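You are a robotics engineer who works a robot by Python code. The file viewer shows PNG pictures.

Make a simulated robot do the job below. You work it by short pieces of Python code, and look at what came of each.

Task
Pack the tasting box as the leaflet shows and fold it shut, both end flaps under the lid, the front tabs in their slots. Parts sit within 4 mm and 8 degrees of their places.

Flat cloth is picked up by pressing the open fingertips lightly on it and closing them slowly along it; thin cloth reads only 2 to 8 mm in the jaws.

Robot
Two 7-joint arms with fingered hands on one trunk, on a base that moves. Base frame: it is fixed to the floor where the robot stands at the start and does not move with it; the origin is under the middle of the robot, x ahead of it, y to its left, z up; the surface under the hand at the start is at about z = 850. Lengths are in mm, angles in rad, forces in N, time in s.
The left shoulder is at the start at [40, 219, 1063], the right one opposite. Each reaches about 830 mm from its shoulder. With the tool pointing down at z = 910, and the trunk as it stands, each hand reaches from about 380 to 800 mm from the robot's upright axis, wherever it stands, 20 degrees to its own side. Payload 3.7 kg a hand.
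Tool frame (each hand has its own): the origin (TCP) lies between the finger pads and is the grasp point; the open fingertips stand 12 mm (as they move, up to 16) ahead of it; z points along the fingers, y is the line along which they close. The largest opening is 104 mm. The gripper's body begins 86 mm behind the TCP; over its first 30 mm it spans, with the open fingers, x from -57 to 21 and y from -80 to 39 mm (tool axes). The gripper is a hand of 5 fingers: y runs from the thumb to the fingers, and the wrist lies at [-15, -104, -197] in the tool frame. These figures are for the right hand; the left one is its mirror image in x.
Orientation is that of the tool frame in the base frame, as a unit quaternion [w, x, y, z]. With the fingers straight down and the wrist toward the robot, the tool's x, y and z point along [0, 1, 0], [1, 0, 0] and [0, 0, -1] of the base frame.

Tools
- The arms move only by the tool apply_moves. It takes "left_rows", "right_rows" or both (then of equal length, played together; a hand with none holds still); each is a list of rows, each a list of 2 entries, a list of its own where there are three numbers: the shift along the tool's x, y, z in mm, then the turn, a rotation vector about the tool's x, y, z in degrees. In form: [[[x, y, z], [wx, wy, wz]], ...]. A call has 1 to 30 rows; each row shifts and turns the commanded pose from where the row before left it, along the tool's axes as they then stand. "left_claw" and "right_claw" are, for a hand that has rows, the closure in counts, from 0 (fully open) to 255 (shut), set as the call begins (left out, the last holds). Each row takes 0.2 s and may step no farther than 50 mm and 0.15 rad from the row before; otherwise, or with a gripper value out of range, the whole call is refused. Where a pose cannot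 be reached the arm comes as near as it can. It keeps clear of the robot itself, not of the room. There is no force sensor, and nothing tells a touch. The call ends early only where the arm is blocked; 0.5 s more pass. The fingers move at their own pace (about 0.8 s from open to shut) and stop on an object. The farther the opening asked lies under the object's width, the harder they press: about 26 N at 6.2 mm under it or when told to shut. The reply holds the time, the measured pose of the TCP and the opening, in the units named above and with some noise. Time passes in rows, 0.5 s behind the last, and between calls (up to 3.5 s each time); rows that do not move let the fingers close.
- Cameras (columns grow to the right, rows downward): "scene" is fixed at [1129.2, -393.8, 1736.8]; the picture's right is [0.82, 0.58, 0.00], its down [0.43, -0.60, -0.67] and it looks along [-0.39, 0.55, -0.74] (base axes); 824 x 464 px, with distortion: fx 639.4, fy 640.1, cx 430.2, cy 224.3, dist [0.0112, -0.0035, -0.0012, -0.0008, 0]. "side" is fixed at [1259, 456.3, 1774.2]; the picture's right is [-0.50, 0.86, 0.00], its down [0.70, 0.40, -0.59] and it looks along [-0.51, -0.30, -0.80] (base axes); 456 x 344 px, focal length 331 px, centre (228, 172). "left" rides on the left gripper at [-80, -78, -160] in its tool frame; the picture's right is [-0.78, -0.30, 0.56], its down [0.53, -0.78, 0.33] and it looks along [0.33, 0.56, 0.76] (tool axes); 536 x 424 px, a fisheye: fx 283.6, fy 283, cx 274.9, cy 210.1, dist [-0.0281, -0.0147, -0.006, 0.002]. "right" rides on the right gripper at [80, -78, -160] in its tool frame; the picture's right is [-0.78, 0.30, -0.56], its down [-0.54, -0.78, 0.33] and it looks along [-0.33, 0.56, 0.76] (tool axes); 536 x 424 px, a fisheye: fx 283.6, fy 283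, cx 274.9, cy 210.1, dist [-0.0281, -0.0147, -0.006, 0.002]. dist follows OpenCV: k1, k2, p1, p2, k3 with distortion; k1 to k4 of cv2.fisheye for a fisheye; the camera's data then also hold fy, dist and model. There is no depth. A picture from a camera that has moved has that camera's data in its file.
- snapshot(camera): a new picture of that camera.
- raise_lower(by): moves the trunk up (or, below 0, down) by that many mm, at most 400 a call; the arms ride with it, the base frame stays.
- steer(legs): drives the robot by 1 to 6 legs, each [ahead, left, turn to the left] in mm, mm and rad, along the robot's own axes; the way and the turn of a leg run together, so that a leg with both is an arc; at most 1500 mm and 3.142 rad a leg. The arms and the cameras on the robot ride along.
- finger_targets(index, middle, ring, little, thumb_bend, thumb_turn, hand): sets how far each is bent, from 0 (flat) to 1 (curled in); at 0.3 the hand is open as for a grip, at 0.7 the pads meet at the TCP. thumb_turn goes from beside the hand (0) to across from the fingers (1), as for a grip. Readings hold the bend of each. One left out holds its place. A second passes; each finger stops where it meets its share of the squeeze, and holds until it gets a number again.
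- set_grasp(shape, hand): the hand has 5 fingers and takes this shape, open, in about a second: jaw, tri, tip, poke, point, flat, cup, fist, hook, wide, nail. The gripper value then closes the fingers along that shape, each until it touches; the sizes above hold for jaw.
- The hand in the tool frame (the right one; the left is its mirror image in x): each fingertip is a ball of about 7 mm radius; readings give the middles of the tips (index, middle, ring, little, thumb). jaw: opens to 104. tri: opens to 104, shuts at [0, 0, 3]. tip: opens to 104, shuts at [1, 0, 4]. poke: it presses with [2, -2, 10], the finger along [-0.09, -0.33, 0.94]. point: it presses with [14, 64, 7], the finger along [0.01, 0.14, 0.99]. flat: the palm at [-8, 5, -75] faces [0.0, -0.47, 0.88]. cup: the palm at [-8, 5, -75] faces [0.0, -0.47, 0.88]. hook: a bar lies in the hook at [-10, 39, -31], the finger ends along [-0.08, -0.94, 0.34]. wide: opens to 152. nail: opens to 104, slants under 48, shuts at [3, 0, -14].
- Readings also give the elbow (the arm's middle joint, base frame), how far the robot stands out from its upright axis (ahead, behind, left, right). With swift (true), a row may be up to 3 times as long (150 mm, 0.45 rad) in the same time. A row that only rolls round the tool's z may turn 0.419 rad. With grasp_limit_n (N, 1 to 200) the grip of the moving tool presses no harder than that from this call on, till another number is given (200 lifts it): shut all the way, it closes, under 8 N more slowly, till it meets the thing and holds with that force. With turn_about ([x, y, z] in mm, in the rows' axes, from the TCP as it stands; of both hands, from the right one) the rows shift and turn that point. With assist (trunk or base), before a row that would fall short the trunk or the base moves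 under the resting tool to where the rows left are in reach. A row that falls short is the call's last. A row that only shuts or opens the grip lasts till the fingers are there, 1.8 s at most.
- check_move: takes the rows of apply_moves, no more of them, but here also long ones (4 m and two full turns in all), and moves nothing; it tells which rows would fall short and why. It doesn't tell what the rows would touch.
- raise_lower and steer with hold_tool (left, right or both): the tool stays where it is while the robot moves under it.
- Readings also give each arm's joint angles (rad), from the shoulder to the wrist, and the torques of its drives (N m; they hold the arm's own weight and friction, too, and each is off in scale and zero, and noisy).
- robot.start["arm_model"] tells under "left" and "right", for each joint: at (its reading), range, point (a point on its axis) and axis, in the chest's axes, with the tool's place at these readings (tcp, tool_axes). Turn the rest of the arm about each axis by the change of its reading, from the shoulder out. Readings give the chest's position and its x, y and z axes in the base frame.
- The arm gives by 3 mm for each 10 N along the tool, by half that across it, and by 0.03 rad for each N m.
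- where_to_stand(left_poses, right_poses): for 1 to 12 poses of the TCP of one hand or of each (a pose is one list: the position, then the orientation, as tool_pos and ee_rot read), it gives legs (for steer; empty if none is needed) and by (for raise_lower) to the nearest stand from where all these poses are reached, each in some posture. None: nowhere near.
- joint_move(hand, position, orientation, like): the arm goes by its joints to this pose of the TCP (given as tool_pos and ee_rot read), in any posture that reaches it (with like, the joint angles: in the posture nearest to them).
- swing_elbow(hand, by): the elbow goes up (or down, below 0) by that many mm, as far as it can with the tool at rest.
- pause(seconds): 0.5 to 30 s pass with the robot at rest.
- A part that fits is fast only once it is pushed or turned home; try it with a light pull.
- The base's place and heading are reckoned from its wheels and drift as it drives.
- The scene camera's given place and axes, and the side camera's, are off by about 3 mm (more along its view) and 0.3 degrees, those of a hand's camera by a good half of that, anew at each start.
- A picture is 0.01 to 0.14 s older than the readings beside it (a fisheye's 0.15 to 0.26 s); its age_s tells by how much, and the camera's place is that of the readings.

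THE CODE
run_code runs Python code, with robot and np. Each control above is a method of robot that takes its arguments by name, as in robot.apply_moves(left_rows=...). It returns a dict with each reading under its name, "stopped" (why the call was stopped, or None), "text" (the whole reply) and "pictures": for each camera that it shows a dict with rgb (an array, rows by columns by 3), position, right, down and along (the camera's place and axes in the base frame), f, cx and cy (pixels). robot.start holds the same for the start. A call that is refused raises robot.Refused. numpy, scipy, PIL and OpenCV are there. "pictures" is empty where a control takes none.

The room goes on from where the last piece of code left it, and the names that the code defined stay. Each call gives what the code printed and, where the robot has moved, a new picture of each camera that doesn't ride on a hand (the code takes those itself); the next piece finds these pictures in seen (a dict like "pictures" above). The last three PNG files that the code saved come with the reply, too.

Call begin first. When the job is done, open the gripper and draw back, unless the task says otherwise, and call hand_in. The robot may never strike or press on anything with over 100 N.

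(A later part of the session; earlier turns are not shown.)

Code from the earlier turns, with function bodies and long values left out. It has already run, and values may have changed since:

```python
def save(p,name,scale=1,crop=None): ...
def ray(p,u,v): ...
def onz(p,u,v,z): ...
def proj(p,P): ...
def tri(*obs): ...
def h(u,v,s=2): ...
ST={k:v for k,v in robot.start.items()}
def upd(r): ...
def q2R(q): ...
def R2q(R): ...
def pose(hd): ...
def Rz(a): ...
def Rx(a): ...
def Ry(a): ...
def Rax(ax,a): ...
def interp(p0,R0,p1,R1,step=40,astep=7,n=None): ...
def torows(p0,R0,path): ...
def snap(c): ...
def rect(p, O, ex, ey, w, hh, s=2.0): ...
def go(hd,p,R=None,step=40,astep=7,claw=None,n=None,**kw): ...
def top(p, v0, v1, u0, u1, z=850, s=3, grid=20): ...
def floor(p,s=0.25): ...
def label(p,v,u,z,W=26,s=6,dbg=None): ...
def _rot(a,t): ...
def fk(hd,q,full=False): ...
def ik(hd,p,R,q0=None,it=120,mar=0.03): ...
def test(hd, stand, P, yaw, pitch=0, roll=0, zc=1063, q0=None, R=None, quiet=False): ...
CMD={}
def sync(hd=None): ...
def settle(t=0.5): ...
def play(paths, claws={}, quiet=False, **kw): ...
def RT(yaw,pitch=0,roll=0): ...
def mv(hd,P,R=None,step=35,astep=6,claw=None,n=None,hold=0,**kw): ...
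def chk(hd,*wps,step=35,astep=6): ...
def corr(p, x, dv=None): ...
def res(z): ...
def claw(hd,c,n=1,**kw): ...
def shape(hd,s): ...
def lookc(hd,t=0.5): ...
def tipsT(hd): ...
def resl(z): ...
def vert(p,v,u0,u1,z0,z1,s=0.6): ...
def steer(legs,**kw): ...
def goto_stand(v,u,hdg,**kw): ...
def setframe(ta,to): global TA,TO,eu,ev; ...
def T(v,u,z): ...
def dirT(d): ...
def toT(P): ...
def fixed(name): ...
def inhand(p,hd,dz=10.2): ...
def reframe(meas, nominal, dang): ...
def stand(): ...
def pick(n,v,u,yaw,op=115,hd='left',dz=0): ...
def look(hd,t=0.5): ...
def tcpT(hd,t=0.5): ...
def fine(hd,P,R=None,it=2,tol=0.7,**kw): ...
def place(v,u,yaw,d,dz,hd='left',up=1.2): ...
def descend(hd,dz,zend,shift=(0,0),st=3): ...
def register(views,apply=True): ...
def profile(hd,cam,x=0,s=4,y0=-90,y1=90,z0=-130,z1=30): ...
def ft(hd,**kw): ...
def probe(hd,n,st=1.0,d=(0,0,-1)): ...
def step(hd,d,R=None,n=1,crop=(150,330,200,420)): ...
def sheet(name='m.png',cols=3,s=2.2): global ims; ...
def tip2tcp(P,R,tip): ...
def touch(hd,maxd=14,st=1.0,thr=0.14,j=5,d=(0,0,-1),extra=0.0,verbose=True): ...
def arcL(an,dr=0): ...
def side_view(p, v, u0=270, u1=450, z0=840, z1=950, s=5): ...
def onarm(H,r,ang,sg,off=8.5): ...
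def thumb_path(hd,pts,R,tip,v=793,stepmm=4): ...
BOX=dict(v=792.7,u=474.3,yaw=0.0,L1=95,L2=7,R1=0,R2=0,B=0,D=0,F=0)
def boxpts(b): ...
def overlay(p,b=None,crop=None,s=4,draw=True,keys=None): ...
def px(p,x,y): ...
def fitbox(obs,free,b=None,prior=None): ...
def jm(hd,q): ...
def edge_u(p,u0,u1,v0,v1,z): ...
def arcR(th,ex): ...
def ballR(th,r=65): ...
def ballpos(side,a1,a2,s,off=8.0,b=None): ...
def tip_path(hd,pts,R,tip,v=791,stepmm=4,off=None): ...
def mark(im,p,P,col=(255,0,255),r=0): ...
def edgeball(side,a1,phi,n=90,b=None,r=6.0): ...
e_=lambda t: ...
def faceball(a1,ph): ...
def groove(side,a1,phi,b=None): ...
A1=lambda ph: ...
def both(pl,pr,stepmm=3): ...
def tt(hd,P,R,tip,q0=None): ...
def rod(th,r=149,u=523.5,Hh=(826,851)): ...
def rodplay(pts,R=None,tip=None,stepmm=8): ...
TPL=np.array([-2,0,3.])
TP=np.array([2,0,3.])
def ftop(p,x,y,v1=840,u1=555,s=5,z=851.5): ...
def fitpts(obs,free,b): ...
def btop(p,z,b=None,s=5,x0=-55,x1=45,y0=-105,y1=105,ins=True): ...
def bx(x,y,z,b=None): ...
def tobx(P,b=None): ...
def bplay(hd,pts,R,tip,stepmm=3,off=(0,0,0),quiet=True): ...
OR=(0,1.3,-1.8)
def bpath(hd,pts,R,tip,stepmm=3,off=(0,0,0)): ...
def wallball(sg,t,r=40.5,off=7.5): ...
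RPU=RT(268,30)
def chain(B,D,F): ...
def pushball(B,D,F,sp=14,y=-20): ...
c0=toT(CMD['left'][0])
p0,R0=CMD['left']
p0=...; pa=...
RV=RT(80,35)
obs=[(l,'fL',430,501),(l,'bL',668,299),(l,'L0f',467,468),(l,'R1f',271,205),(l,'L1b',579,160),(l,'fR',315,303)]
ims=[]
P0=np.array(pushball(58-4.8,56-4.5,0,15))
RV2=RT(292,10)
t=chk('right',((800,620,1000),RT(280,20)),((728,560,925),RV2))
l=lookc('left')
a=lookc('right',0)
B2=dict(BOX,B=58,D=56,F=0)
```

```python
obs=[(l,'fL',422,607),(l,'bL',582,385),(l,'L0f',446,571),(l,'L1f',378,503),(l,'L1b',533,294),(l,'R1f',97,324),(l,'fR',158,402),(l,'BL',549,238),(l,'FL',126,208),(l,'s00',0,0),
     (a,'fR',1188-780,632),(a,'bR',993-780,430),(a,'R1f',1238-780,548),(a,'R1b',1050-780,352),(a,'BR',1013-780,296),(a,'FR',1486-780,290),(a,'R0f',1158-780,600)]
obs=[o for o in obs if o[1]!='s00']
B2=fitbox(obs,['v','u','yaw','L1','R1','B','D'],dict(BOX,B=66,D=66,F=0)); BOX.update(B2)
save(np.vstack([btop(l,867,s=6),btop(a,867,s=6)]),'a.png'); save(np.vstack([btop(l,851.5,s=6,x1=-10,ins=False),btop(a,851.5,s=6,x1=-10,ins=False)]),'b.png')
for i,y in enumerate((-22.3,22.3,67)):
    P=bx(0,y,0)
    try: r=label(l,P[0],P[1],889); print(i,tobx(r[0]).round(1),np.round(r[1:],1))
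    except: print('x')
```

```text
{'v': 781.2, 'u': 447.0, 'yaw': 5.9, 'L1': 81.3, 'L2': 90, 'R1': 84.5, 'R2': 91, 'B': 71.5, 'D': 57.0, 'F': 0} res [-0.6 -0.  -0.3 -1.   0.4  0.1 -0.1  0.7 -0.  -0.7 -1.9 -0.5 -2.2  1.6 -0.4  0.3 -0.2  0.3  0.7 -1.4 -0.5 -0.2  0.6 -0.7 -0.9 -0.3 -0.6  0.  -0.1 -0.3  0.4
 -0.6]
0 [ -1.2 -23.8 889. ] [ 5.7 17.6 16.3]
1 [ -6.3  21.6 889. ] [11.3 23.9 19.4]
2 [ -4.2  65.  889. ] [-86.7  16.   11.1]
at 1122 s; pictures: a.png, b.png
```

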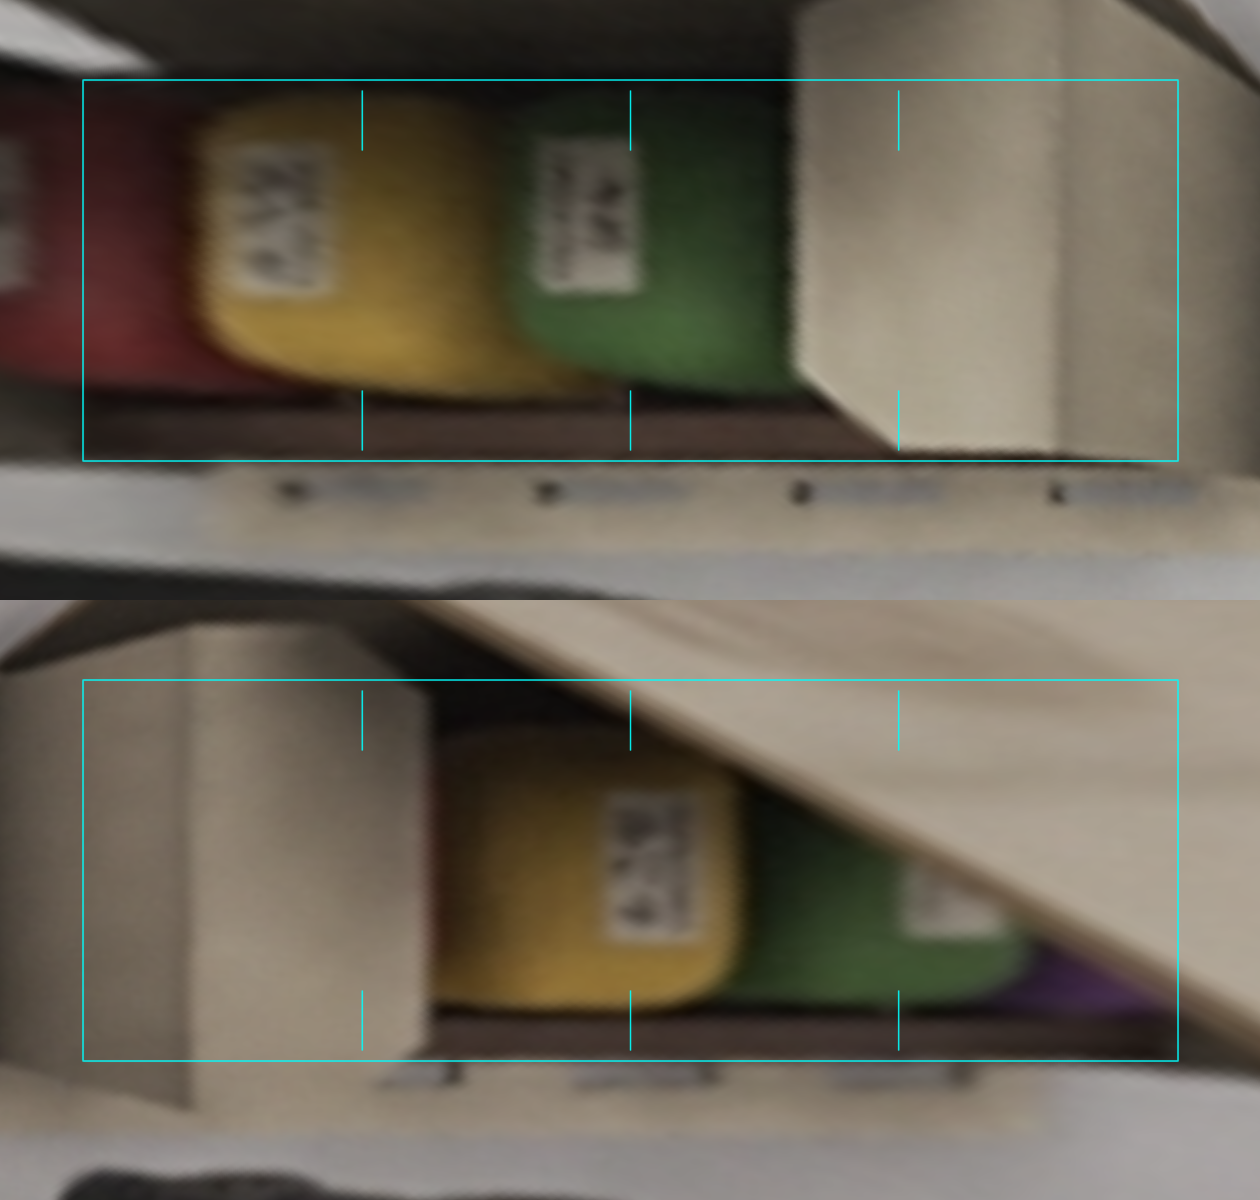

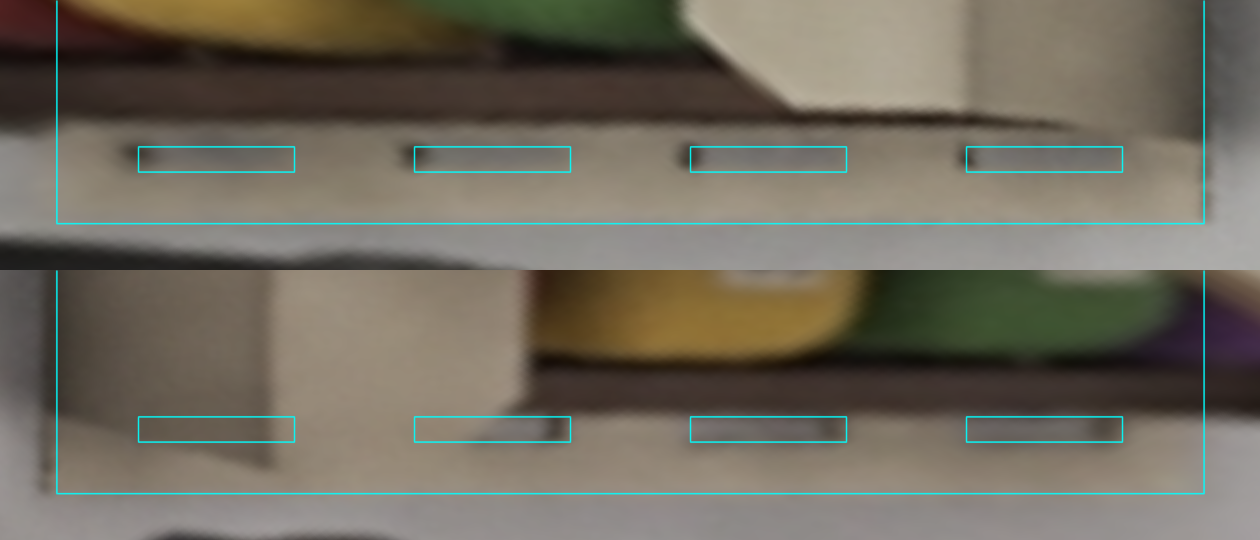

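```python
BOX.update(L1=84,R1=84.5)
mv('right',(790,640,960),RT(280,20),quiet=True)
RLF=RT(70,30); OL=(0,0,1.5)
st=np.array(pushball(71.5,57,0,16,-30)); print(st)
wp=[(-20,-140,1010),tuple(st+[10,0,22]),tuple(st+[5,0,5])]
t=chk('left',*[(tip2tcp(bx(*P),RLF,TPL),RLF) for P in wp+[pushball(90,86,9,24,-30),(-44,-30,868)]])
if 'every row' in t:
    bplay('left',[(-60,-140,985)]+wp[:2],RLF,TPL,25,OL); bplay('left',wp[2:],RLF,TPL,8,OL)
    cfg=[(71.5+19.5*t_,57+12*t_,4*t_,16+3*t_,-30) for t_ in np.linspace(0,1,7)]
    bplay('left',[pushball(*c) for c in cfg],RLF,TPL,7,OL)
l=lookc('left'); a=lookc('right',0); B2=dict(BOX,B=91,D=69,F=4)
print(np.round(pushball(*cfg[-1]),1),tobx(toT(l['tcp']+l['R']@TPL)).round(1))
save(np.hstack([overlay(l,B2,s=3,crop=(190,130,450,400)),overlay(a,B2,s=4.5,crop=(160,110,340,290))]),'a.png')
```

```text
[ -8.89 -30.   987.22]
every row is in reach
[-61.4 -30.  941.8] [-59.9 -32.  940.8]
crop (190, 130, 450, 400) 3
crop (160, 110, 340, 290) 4.5
at 1132 s; pictures: scene, side, a.png
```

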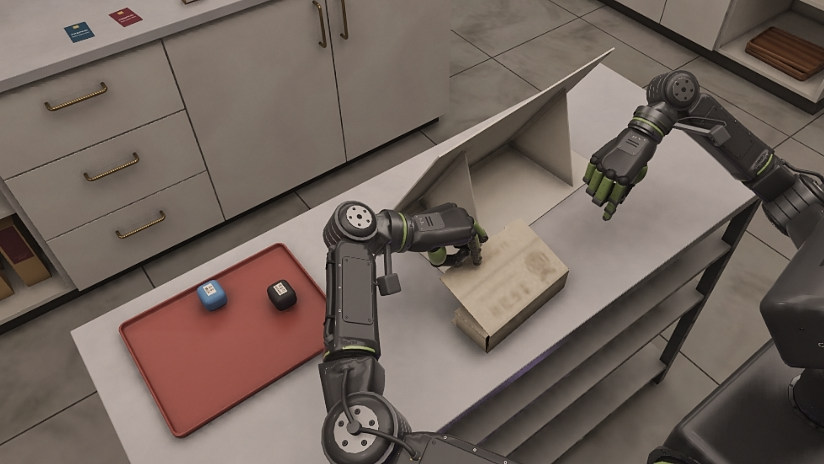

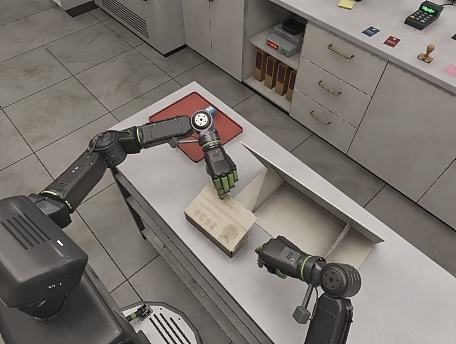

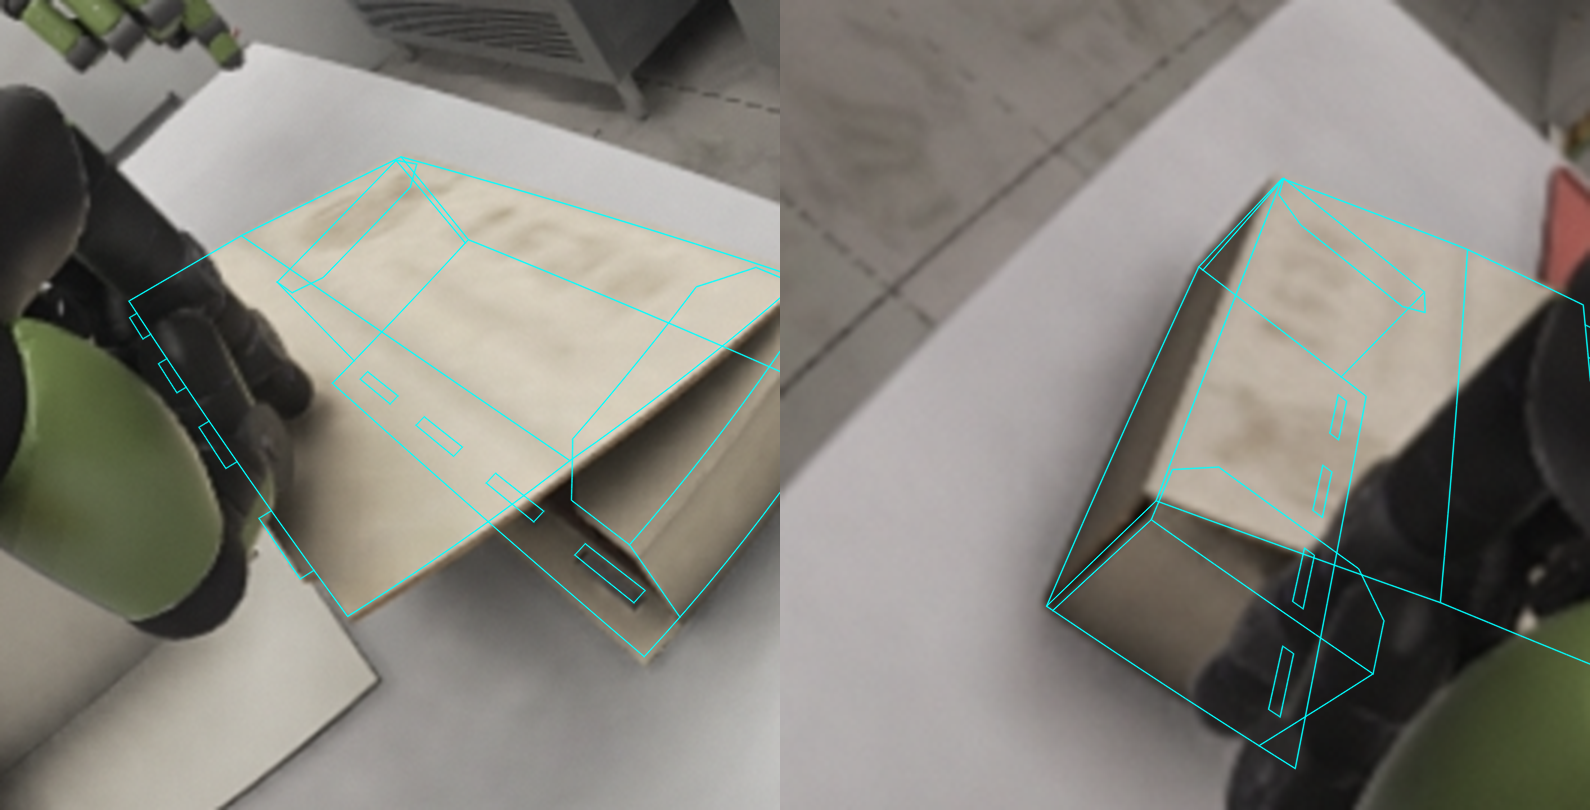

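```python
cfg=[(90.5,D_,4+(D_-69)/4,19+(D_-69)/4,-30) for D_ in (73,77,81,84,86)]
bplay('left',[pushball(*c) for c in cfg],RLF,TPL,6,OL)
RRT=RT(274,25); OR=(0,1.3,-1.8)
bplay('right',[(5,60,950),(0,40,925),(0,40,916)],RRT,TP,20,OR)
for i in range(9):
    c=toT(CMD['right'][0])+[0,0,-1.3]; mv('right',c,n=1,quiet=True); a=lookc('right',0.5)
    print(tobx(c+dirT(RRT@TP)).round(1),tobx(toT(a['tcp']+a['R']@TP)).round(1),np.array(ST['right_joint torques']))
    if i>2 and tobx(toT(a['tcp']+a['R']@TP))[2]-tobx(c+dirT(RRT@TP))[2]>3.8: break
l=lookc('left',0); B2=dict(BOX,B=90,D=90,F=4)
save(np.hstack([overlay(l,B2,s=3,crop=(190,130,450,400)),overlay(a,B2,s=3,crop=(80,110,340,380))]),'a.png')
```

```text
[  0.1  41.3 912.9] [ -0.7  39.5 912.5] [12.77 -0.44 10.31  5.43  0.88  0.83  0.25]
[  0.1  41.3 911.6] [ -1.   40.6 910.8] [12.38 -1.54 10.02  5.69  0.85  0.83  0.33]
[  0.1  41.3 910.3] [ -0.   40.2 910. ] [12.49 -0.5   9.93  5.37  0.93  0.77  0.31]
[  0.1  41.3 909. ] [ -1.   38.4 908.8] [11.93 -0.96  9.55  5.31  0.71  0.81  0.27]
[  0.1  41.3 907.7] [ -0.8  38.7 908.6] [11.67 -0.68  8.48  4.96  0.3   0.5   0.24]
[  0.1  41.3 906.4] [ -0.6  38.2 908.5] [10.92  0.26  7.74  4.63  0.2   0.32  0.2 ]
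[  0.1  41.3 905.1] [ -1.7  37.5 907.1] [10.59 -0.23  6.41  4.28 -0.45  0.14  0.15]
[  0.1  41.3 903.8] [ -0.5  38.8 907. ] [ 9.79  0.37  5.47  3.66 -0.91  0.16  0.13]
[  0.1  41.3 902.5] [ -1.3  39.6 906.9] [ 8.49  0.04  4.08  4.05 -1.15  0.04  0.13]
crop (190, 130, 450, 400) 3
crop (80, 110, 340, 380) 3
at 1147 s; pictures: scene, side, a.png
```

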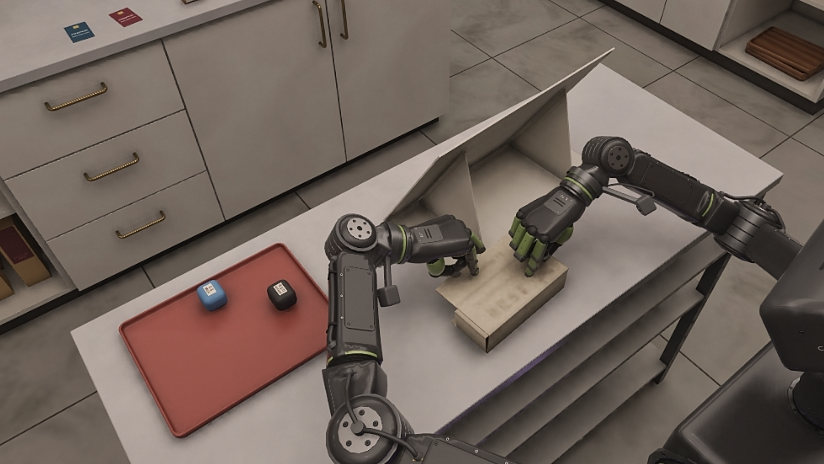

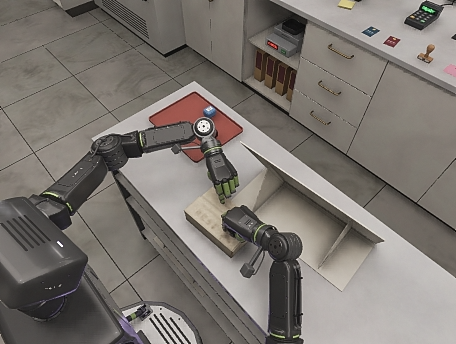

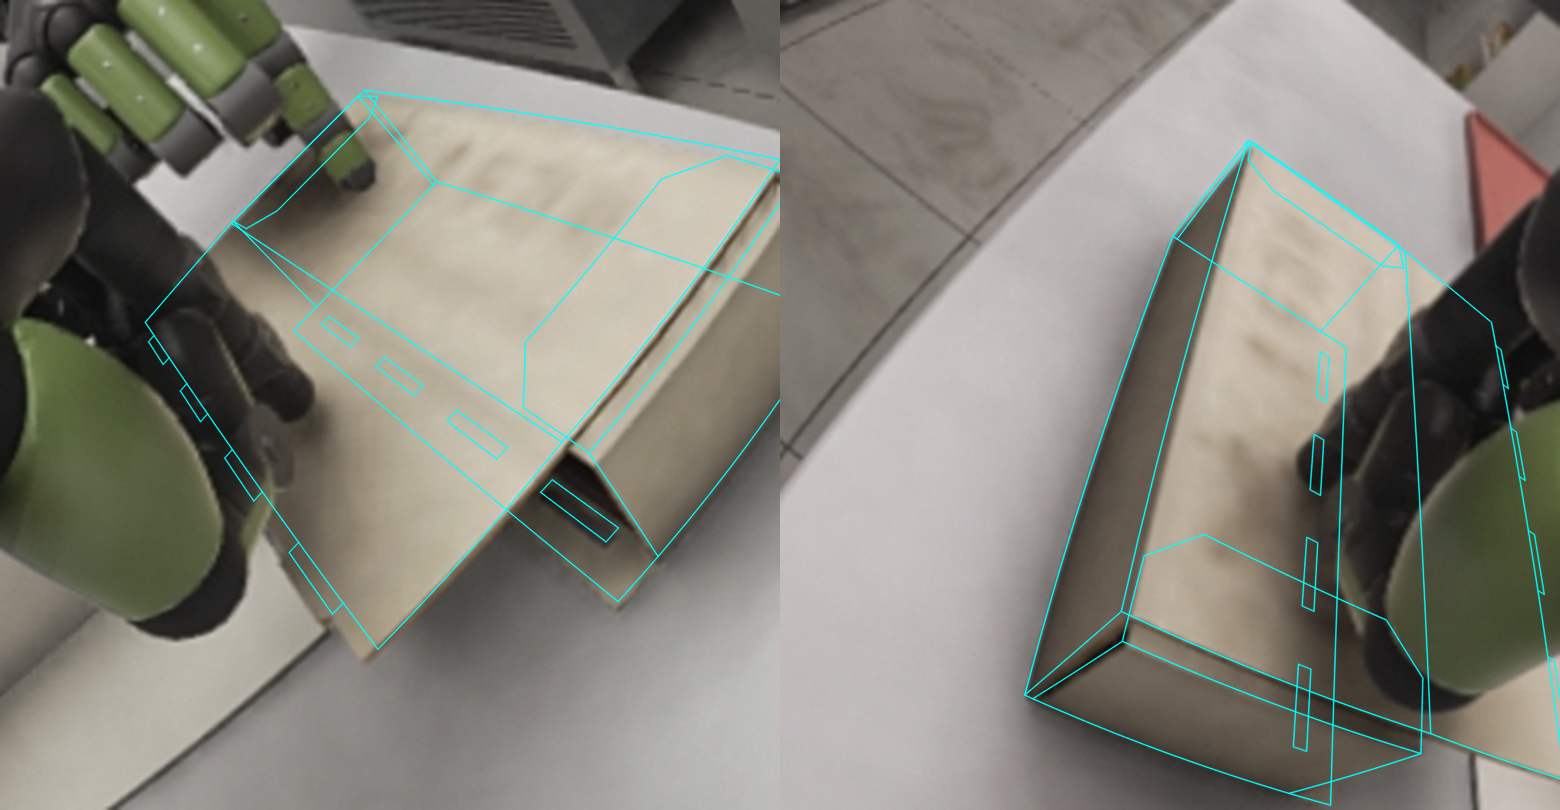

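```python
c=toT(CMD['right'][0])+[0,0,3.6]; mv('right',c,step=1.5,quiet=True); settle(1); print(np.array(ST['right_joint torques']))
for i in range(3): settle(30)
a=lookc('right',0); l=lookc('left',0); print(tobx(toT(a['tcp']+a['R']@TP)).round(1),np.array(ST['right_joint torques']))
i1=np.hstack([overlay(l,B2,s=2.5,crop=(190,130,480,390)),overlay(a,B2,s=2.5,crop=(80,120,340,380))])
bplay('right',[(0,41,915),(10,60,935),(10,170,950)],RRT,TP,12,OR)
cfg=[(90.5-10*t_,86-22*t_,8-8*t_,23-7*t_,-30) for t_ in np.linspace(0.1,1.6,14)]
cfg=[(b_,d_,max(f_,0),max(s_,16),y_) for b_,d_,f_,s_,y_ in cfg]
bplay('left',[pushball(*c) for c in cfg],RLF,TPL,8,OL)
mv('right',(760,620,915),RT(275,25),quiet=True)
a=lookc('right'); l=lookc('left',0); B2=dict(BOX,B=78,D=66,F=0)
i2=np.hstack([overlay(l,B2,s=2.5,crop=(190,130,480,390)),overlay(a,B2,s=2.5,crop=(80,100,340,360))])
save(np.vstack([i1,i2]),'a.png')
```

```text
[11.   -0.28  7.65  4.65 -0.06  0.41  0.28]
[ -1.4  38.  906.5] [11.22 -0.36  8.32  5.23  0.23  0.46  0.22]
crop (190, 130, 480, 390) 2.5
crop (80, 120, 340, 380) 2.5
crop (190, 130, 480, 390) 2.5
crop (80, 100, 340, 360) 2.5
at 1247 s; pictures: scene, side, a.png
```

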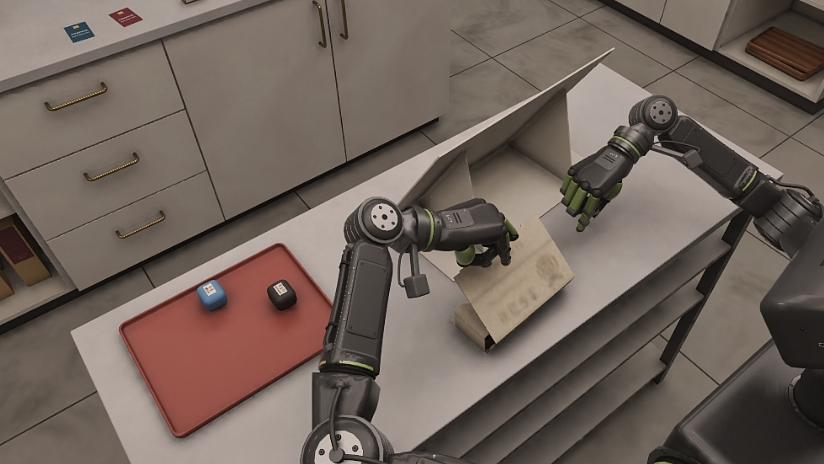

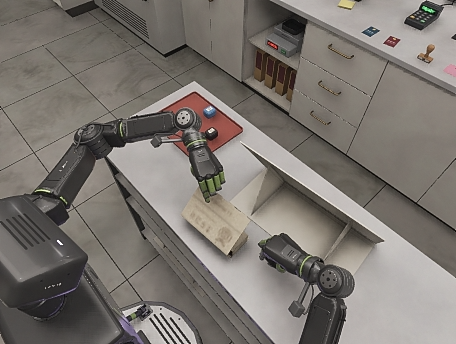

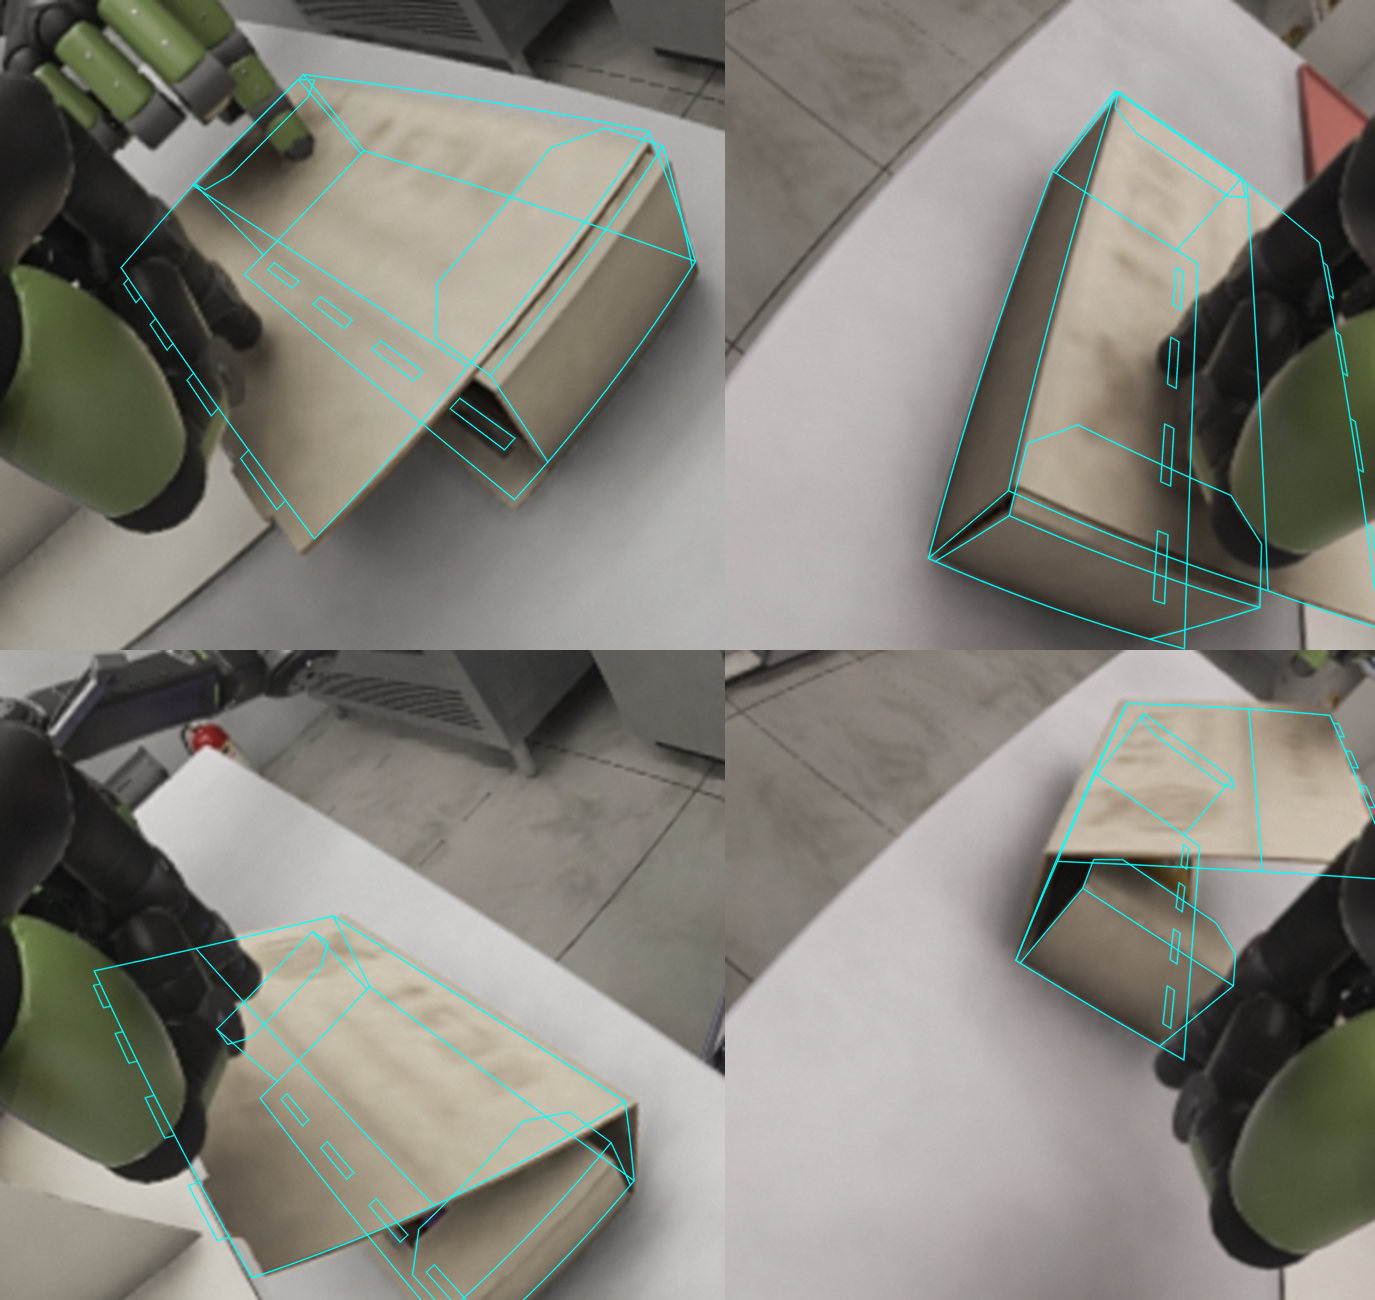

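```python
RLF=RT(61,30)
t=chk('left',*[(tip2tcp(bx(*P),RLF,TPL),RLF) for P in [(-25,-30,995),pushball(90,86,9,16,-30),(-44,-30,868)]])
if 'every row' in t:
    st=np.array(pushball(72,68,0,13,-30)); bplay('left',[st+[7,0,9]],RLF,TPL,8,OL)
    cfg=[(72+18*t_,68+8*t_,4*t_,13+2*t_,-30) for t_ in np.linspace(0,1,7)]+[(90,80,6,15,-30),(90,84,7,15,-30),(90,86,8,15,-30)]
    bplay('left',[pushball(*c) for c in cfg],RLF,TPL,7,OL)
bplay('right',[(20,110,945),(27,40,930),(27,35,916)],RRT,TP,20,OR)
for z_ in (912,910,908.5,907,905.6):
    bplay('right',[(27,35,z_+1.8)],RRT,TP,3,OR); a=lookc('right',0.5)
    print(z_,tobx(toT(a['tcp']+a['R']@TP)).round(1),np.array(ST['right_joint torques']))
l=lookc('left',0); print(tobx(toT(l['tcp']+l['R']@TPL)).round(1),tobx(toT(l['position'])).round()); B2=dict(BOX,B=90,D=88,F=6)
save(np.hstack([overlay(l,B2,s=3,crop=(190,130,480,400)),overlay(a,B2,s=3,crop=(120,110,380,380))]),'a.png')
```

```text
every row is in reach
912 [ 24.3  33.5 912.7] [12.4  -0.33 10.28  5.35  0.83  0.88  0.29]
910 [ 25.   33.6 910.1] [12.01 -0.7   9.78  5.67  0.88  0.79  0.24]
908.5 [ 26.5  34.2 908.4] [10.86 -0.71  9.26  5.73  0.64  0.75  0.32]
907 [ 26.   33.5 907.9] [10.86 -0.39  8.24  4.88  0.12  0.52  0.21]
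905.6 [ 24.9  33.1 908.4] [ 9.92  0.12  7.24  4.58 -0.28  0.11  0.26]
[-70.3 -29.7 910.9] [ -91. -195. 1013.]
crop (190, 130, 480, 400) 3
crop (120, 110, 380, 380) 3
at 1260 s; pictures: scene, side, a.png
```

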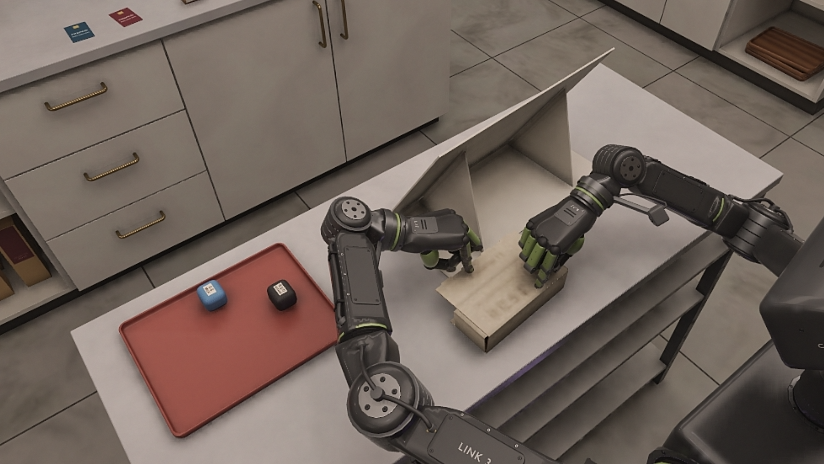

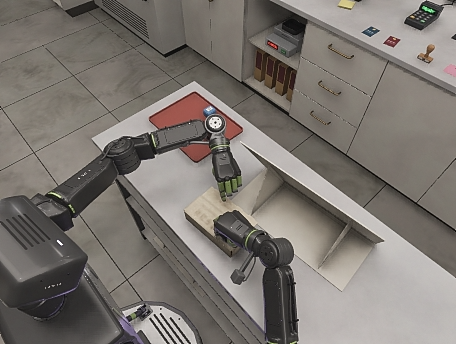

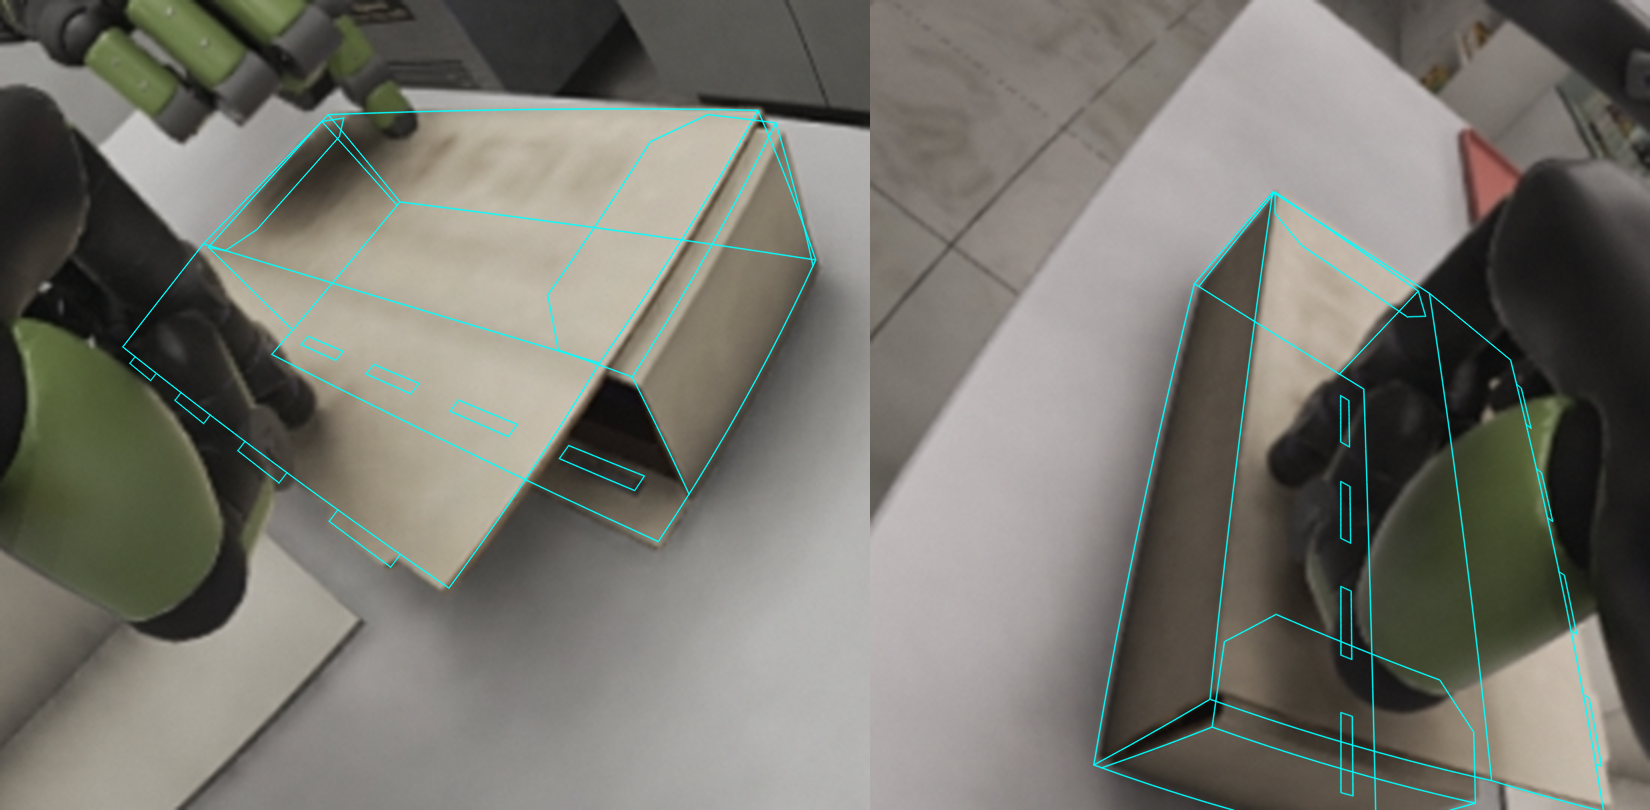

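```python
def fball(F,s,dz=0,y=-30,Fh=(-35.7,901.)):
    q=np.array(Fh)+[0,dz]+s*e_(180+F)+7.5*e_(90+F); return (q[0],y,q[1])
sF=lambda F:np.interp(F,[8,65,90],[36.5,32,29])
ims=[]; CF=(230,170,480,370)
for Fs in [range(8,37,4),range(41,66,4)]:
    bplay('left',[fball(F_,sF(F_)) for F_ in Fs],RLF,TPL,4,OL); l=lookc('left'); F_=Fs[-1]
    print(np.round(fball(F_,sF(F_)),1),tobx(toT(l['tcp']+l['R']@TPL)).round(1),np.array(ST['left_joint torques']))
    B2=dict(BOX,B=90,D=90,F=F_); ims.append(overlay(l,B2,crop=CF,s=3.2))
sheet(cols=2,s=1); a=lookc('right',0); save(overlay(a,B2,s=3,crop=(120,110,380,400)),'a.png'); save(l,'b.png',7,crop=(290,230,450,350))
```

```text
[-67.8 -30.  886.9] [-65.5 -31.2 886.5] [14.91  0.62  5.02  1.47  0.95 -0.25 -0.07]
crop (230, 170, 480, 370) 3.2
[-56.  -30.  875.2] [-56.8 -31.1 876.7] [15.24  1.34  5.19  1.5   0.96 -0.35  0.01]
crop (230, 170, 480, 370) 3.2
crop (120, 110, 380, 400) 3
at 1265 s; pictures: scene, side, m.png, a.png, b.png
```

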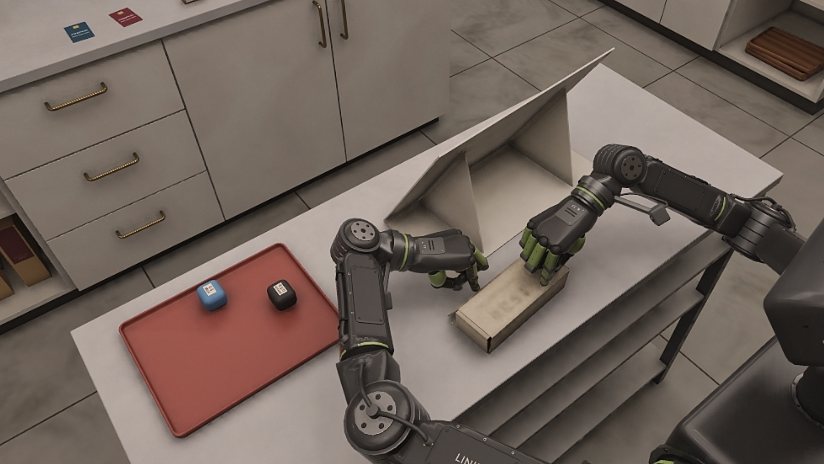

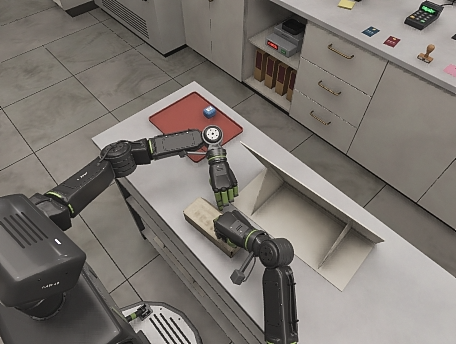

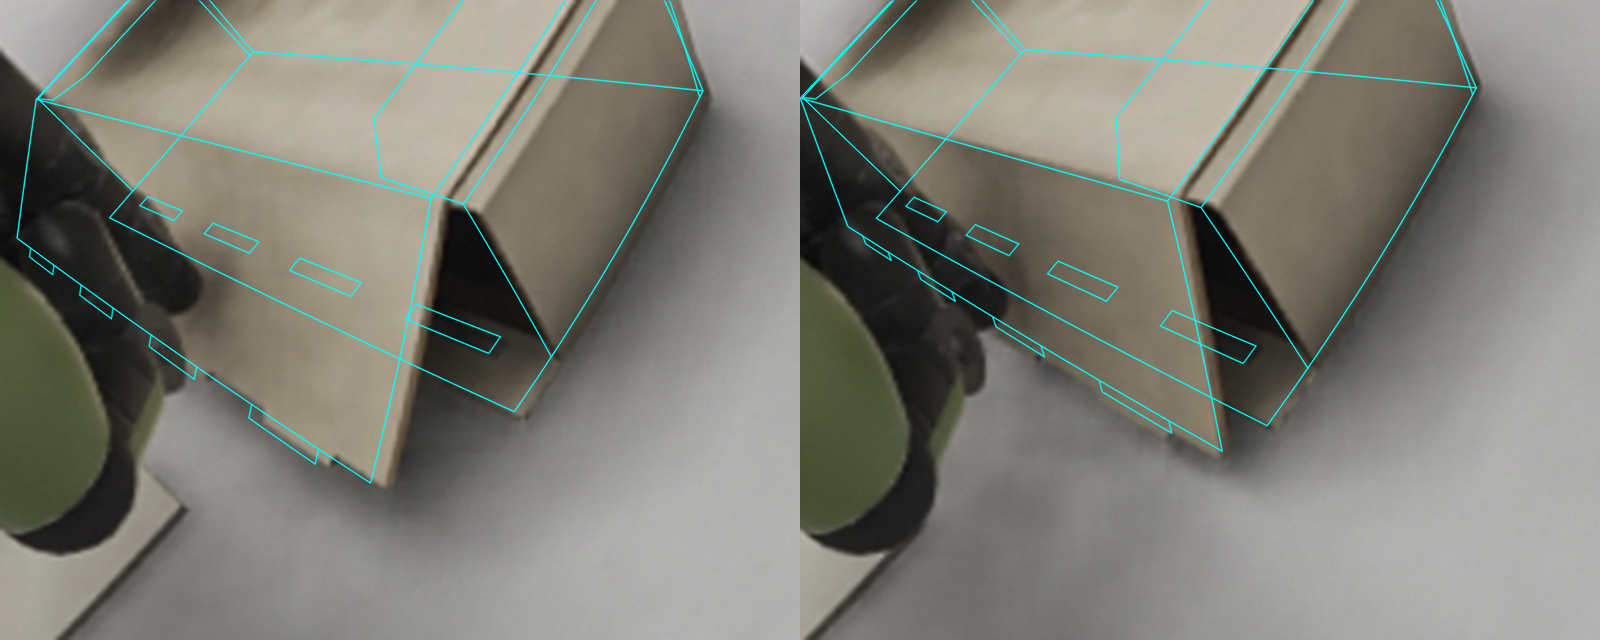

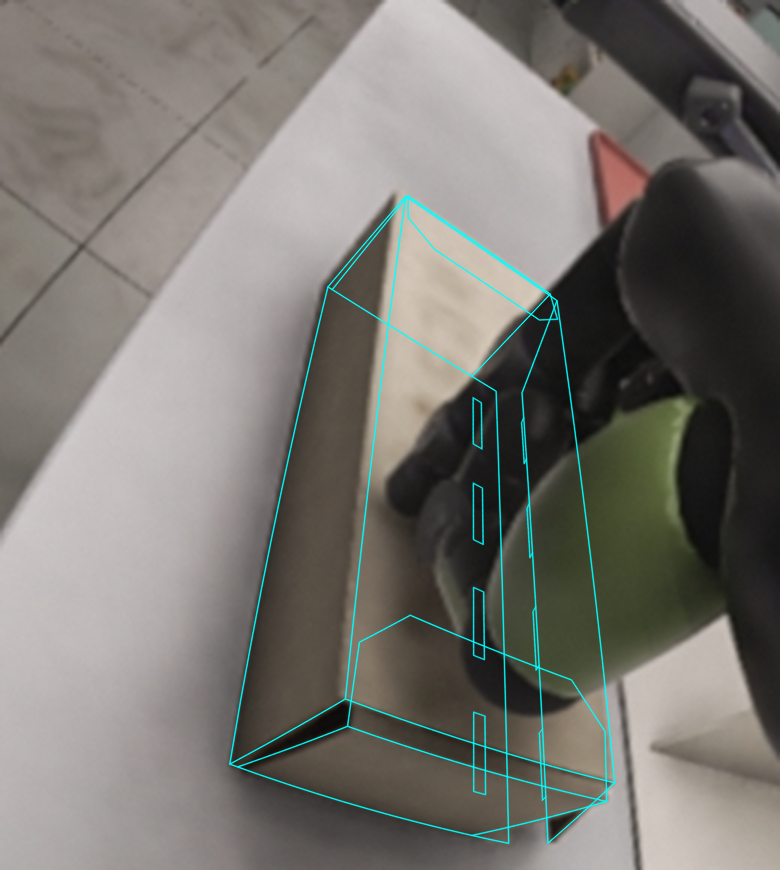

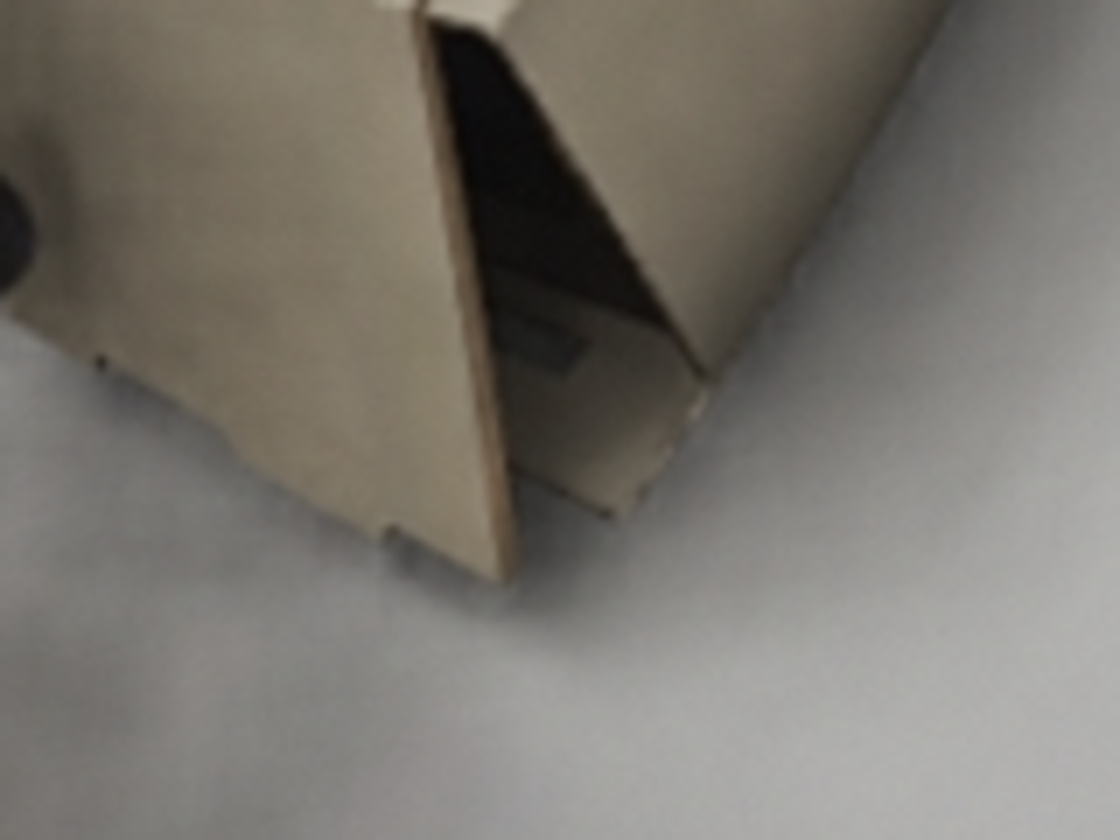

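```python
ims=[]; FH2=(-33.8,901.); CZ=(300,255,420,345)
for F_,dz in [(67,0.5),(70,1),(73,1.5),(76,2),(79,2.3),(82,2.3)]:
    bplay('left',[fball(F_,sF(F_),dz,Fh=FH2)],RLF,TPL,2,OL); l=lookc('left')
    print(F_,np.round(fball(F_,sF(F_),dz,Fh=FH2),1),tobx(toT(l['tcp']+l['R']@TPL)).round(1),np.array(ST['left_joint torques']))
    ims.append(l['rgb'][CZ[1]:CZ[3],CZ[0]:CZ[2]])
sheet(cols=3,s=4.5)
```

```text
67 [-53.1 -30.  875.2] [-52.1 -30.6 875.6] [15.46  0.64  5.59  1.88  1.24 -0.22 -0.01]
70 [-51.6 -30.  875.1] [-51.2 -30.8 876.2] [14.82  1.15  5.56  2.02  1.07 -0.25  0.  ]
73 [-50. -30. 875.] [-48.8 -30.8 876.4] [15.24  0.89  5.59  1.6   0.97 -0.24 -0.01]
76 [-48.5 -30.  875. ] [-47.1 -30.5 875.9] [15.36  1.88  5.86  1.86  1.05 -0.17  0.01]
79 [-46.9 -30.  875. ] [-45.2 -31.  875.2] [14.92  1.23  5.83  1.94  1.24 -0.09 -0.01]
82 [-45.4 -30.  874.7] [-45.  -29.8 874.2] [14.13  0.95  5.38  1.79  0.95 -0.07  0.  ]
at 1273 s; pictures: scene, side, m.png
```

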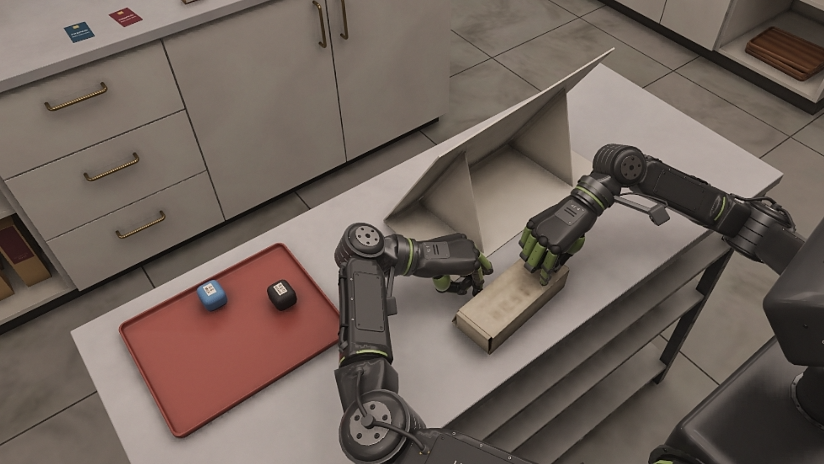

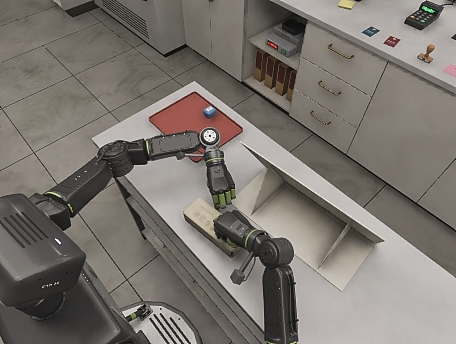

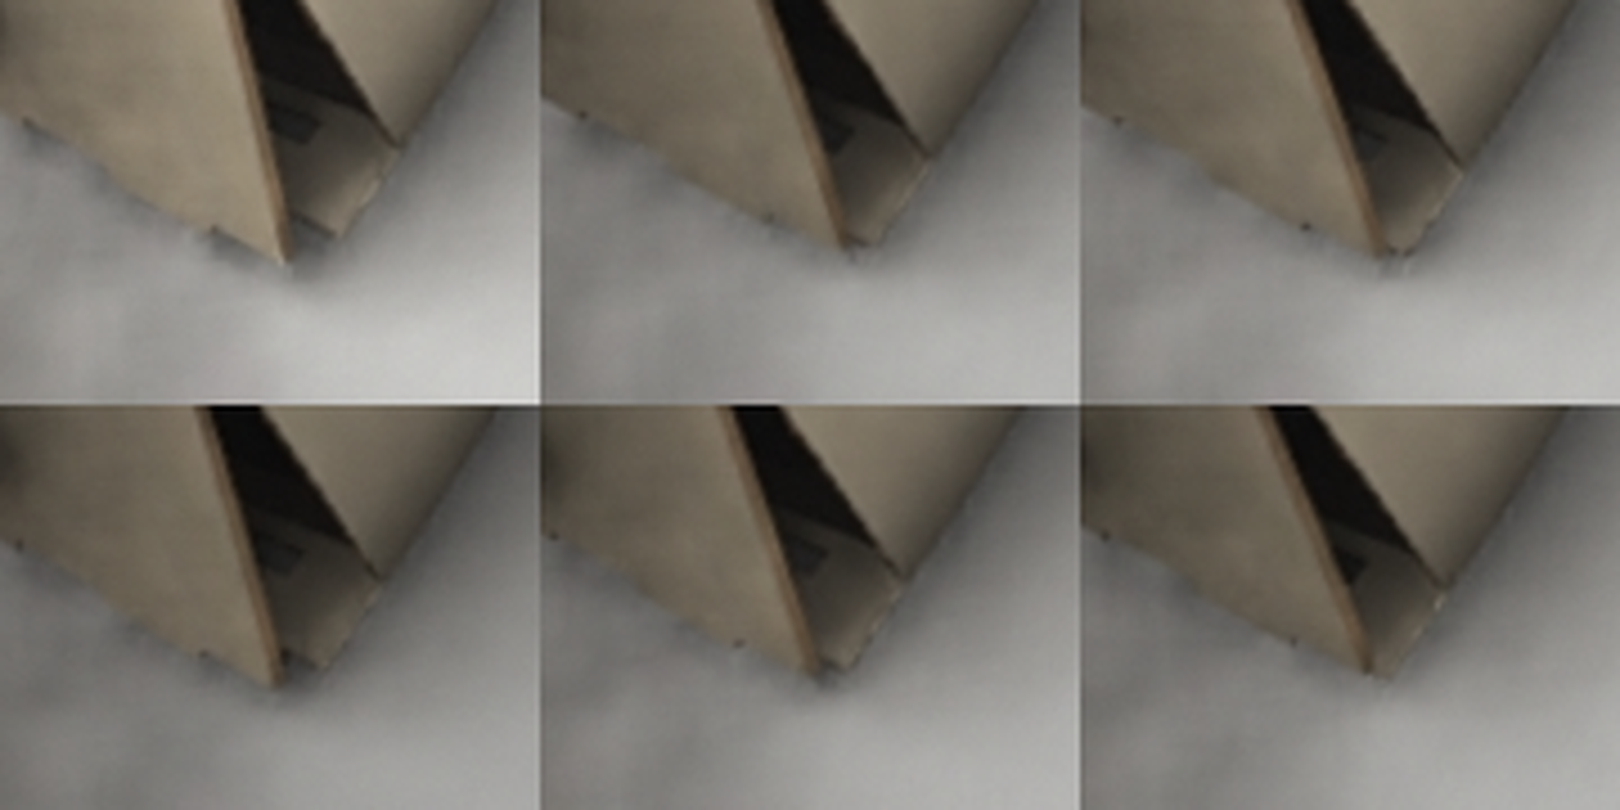

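```python
l=lookc('left',0); a=lookc('right',0); B2=dict(BOX,B=86,D=94,F=74)
save(np.hstack([overlay(l,B2,s=3.4,crop=(230,130,480,370)),overlay(a,B2,s=2.82,crop=(150,130,400,419.4))[:816]]) if False else overlay(l,B2,s=4,crop=(230,130,480,370)),'a.png')
save(overlay(a,B2,s=3.5,crop=(160,140,400,410)),'b.png'); save(l,'c.png',4,crop=(230,130,480,370)); print(np.array(ST['right_joint torques']),tobx(toT(a['tcp']+a['R']@TP)).round(1))
```

```text
crop (230, 130, 480, 370) 4
crop (160, 140, 400, 410) 3.5
[ 9.79  0.91  6.53  3.77 -0.76  0.11  0.08] [ 26.9  34.2 910. ]
at 1273 s; pictures: a.png, b.png, c.png
```

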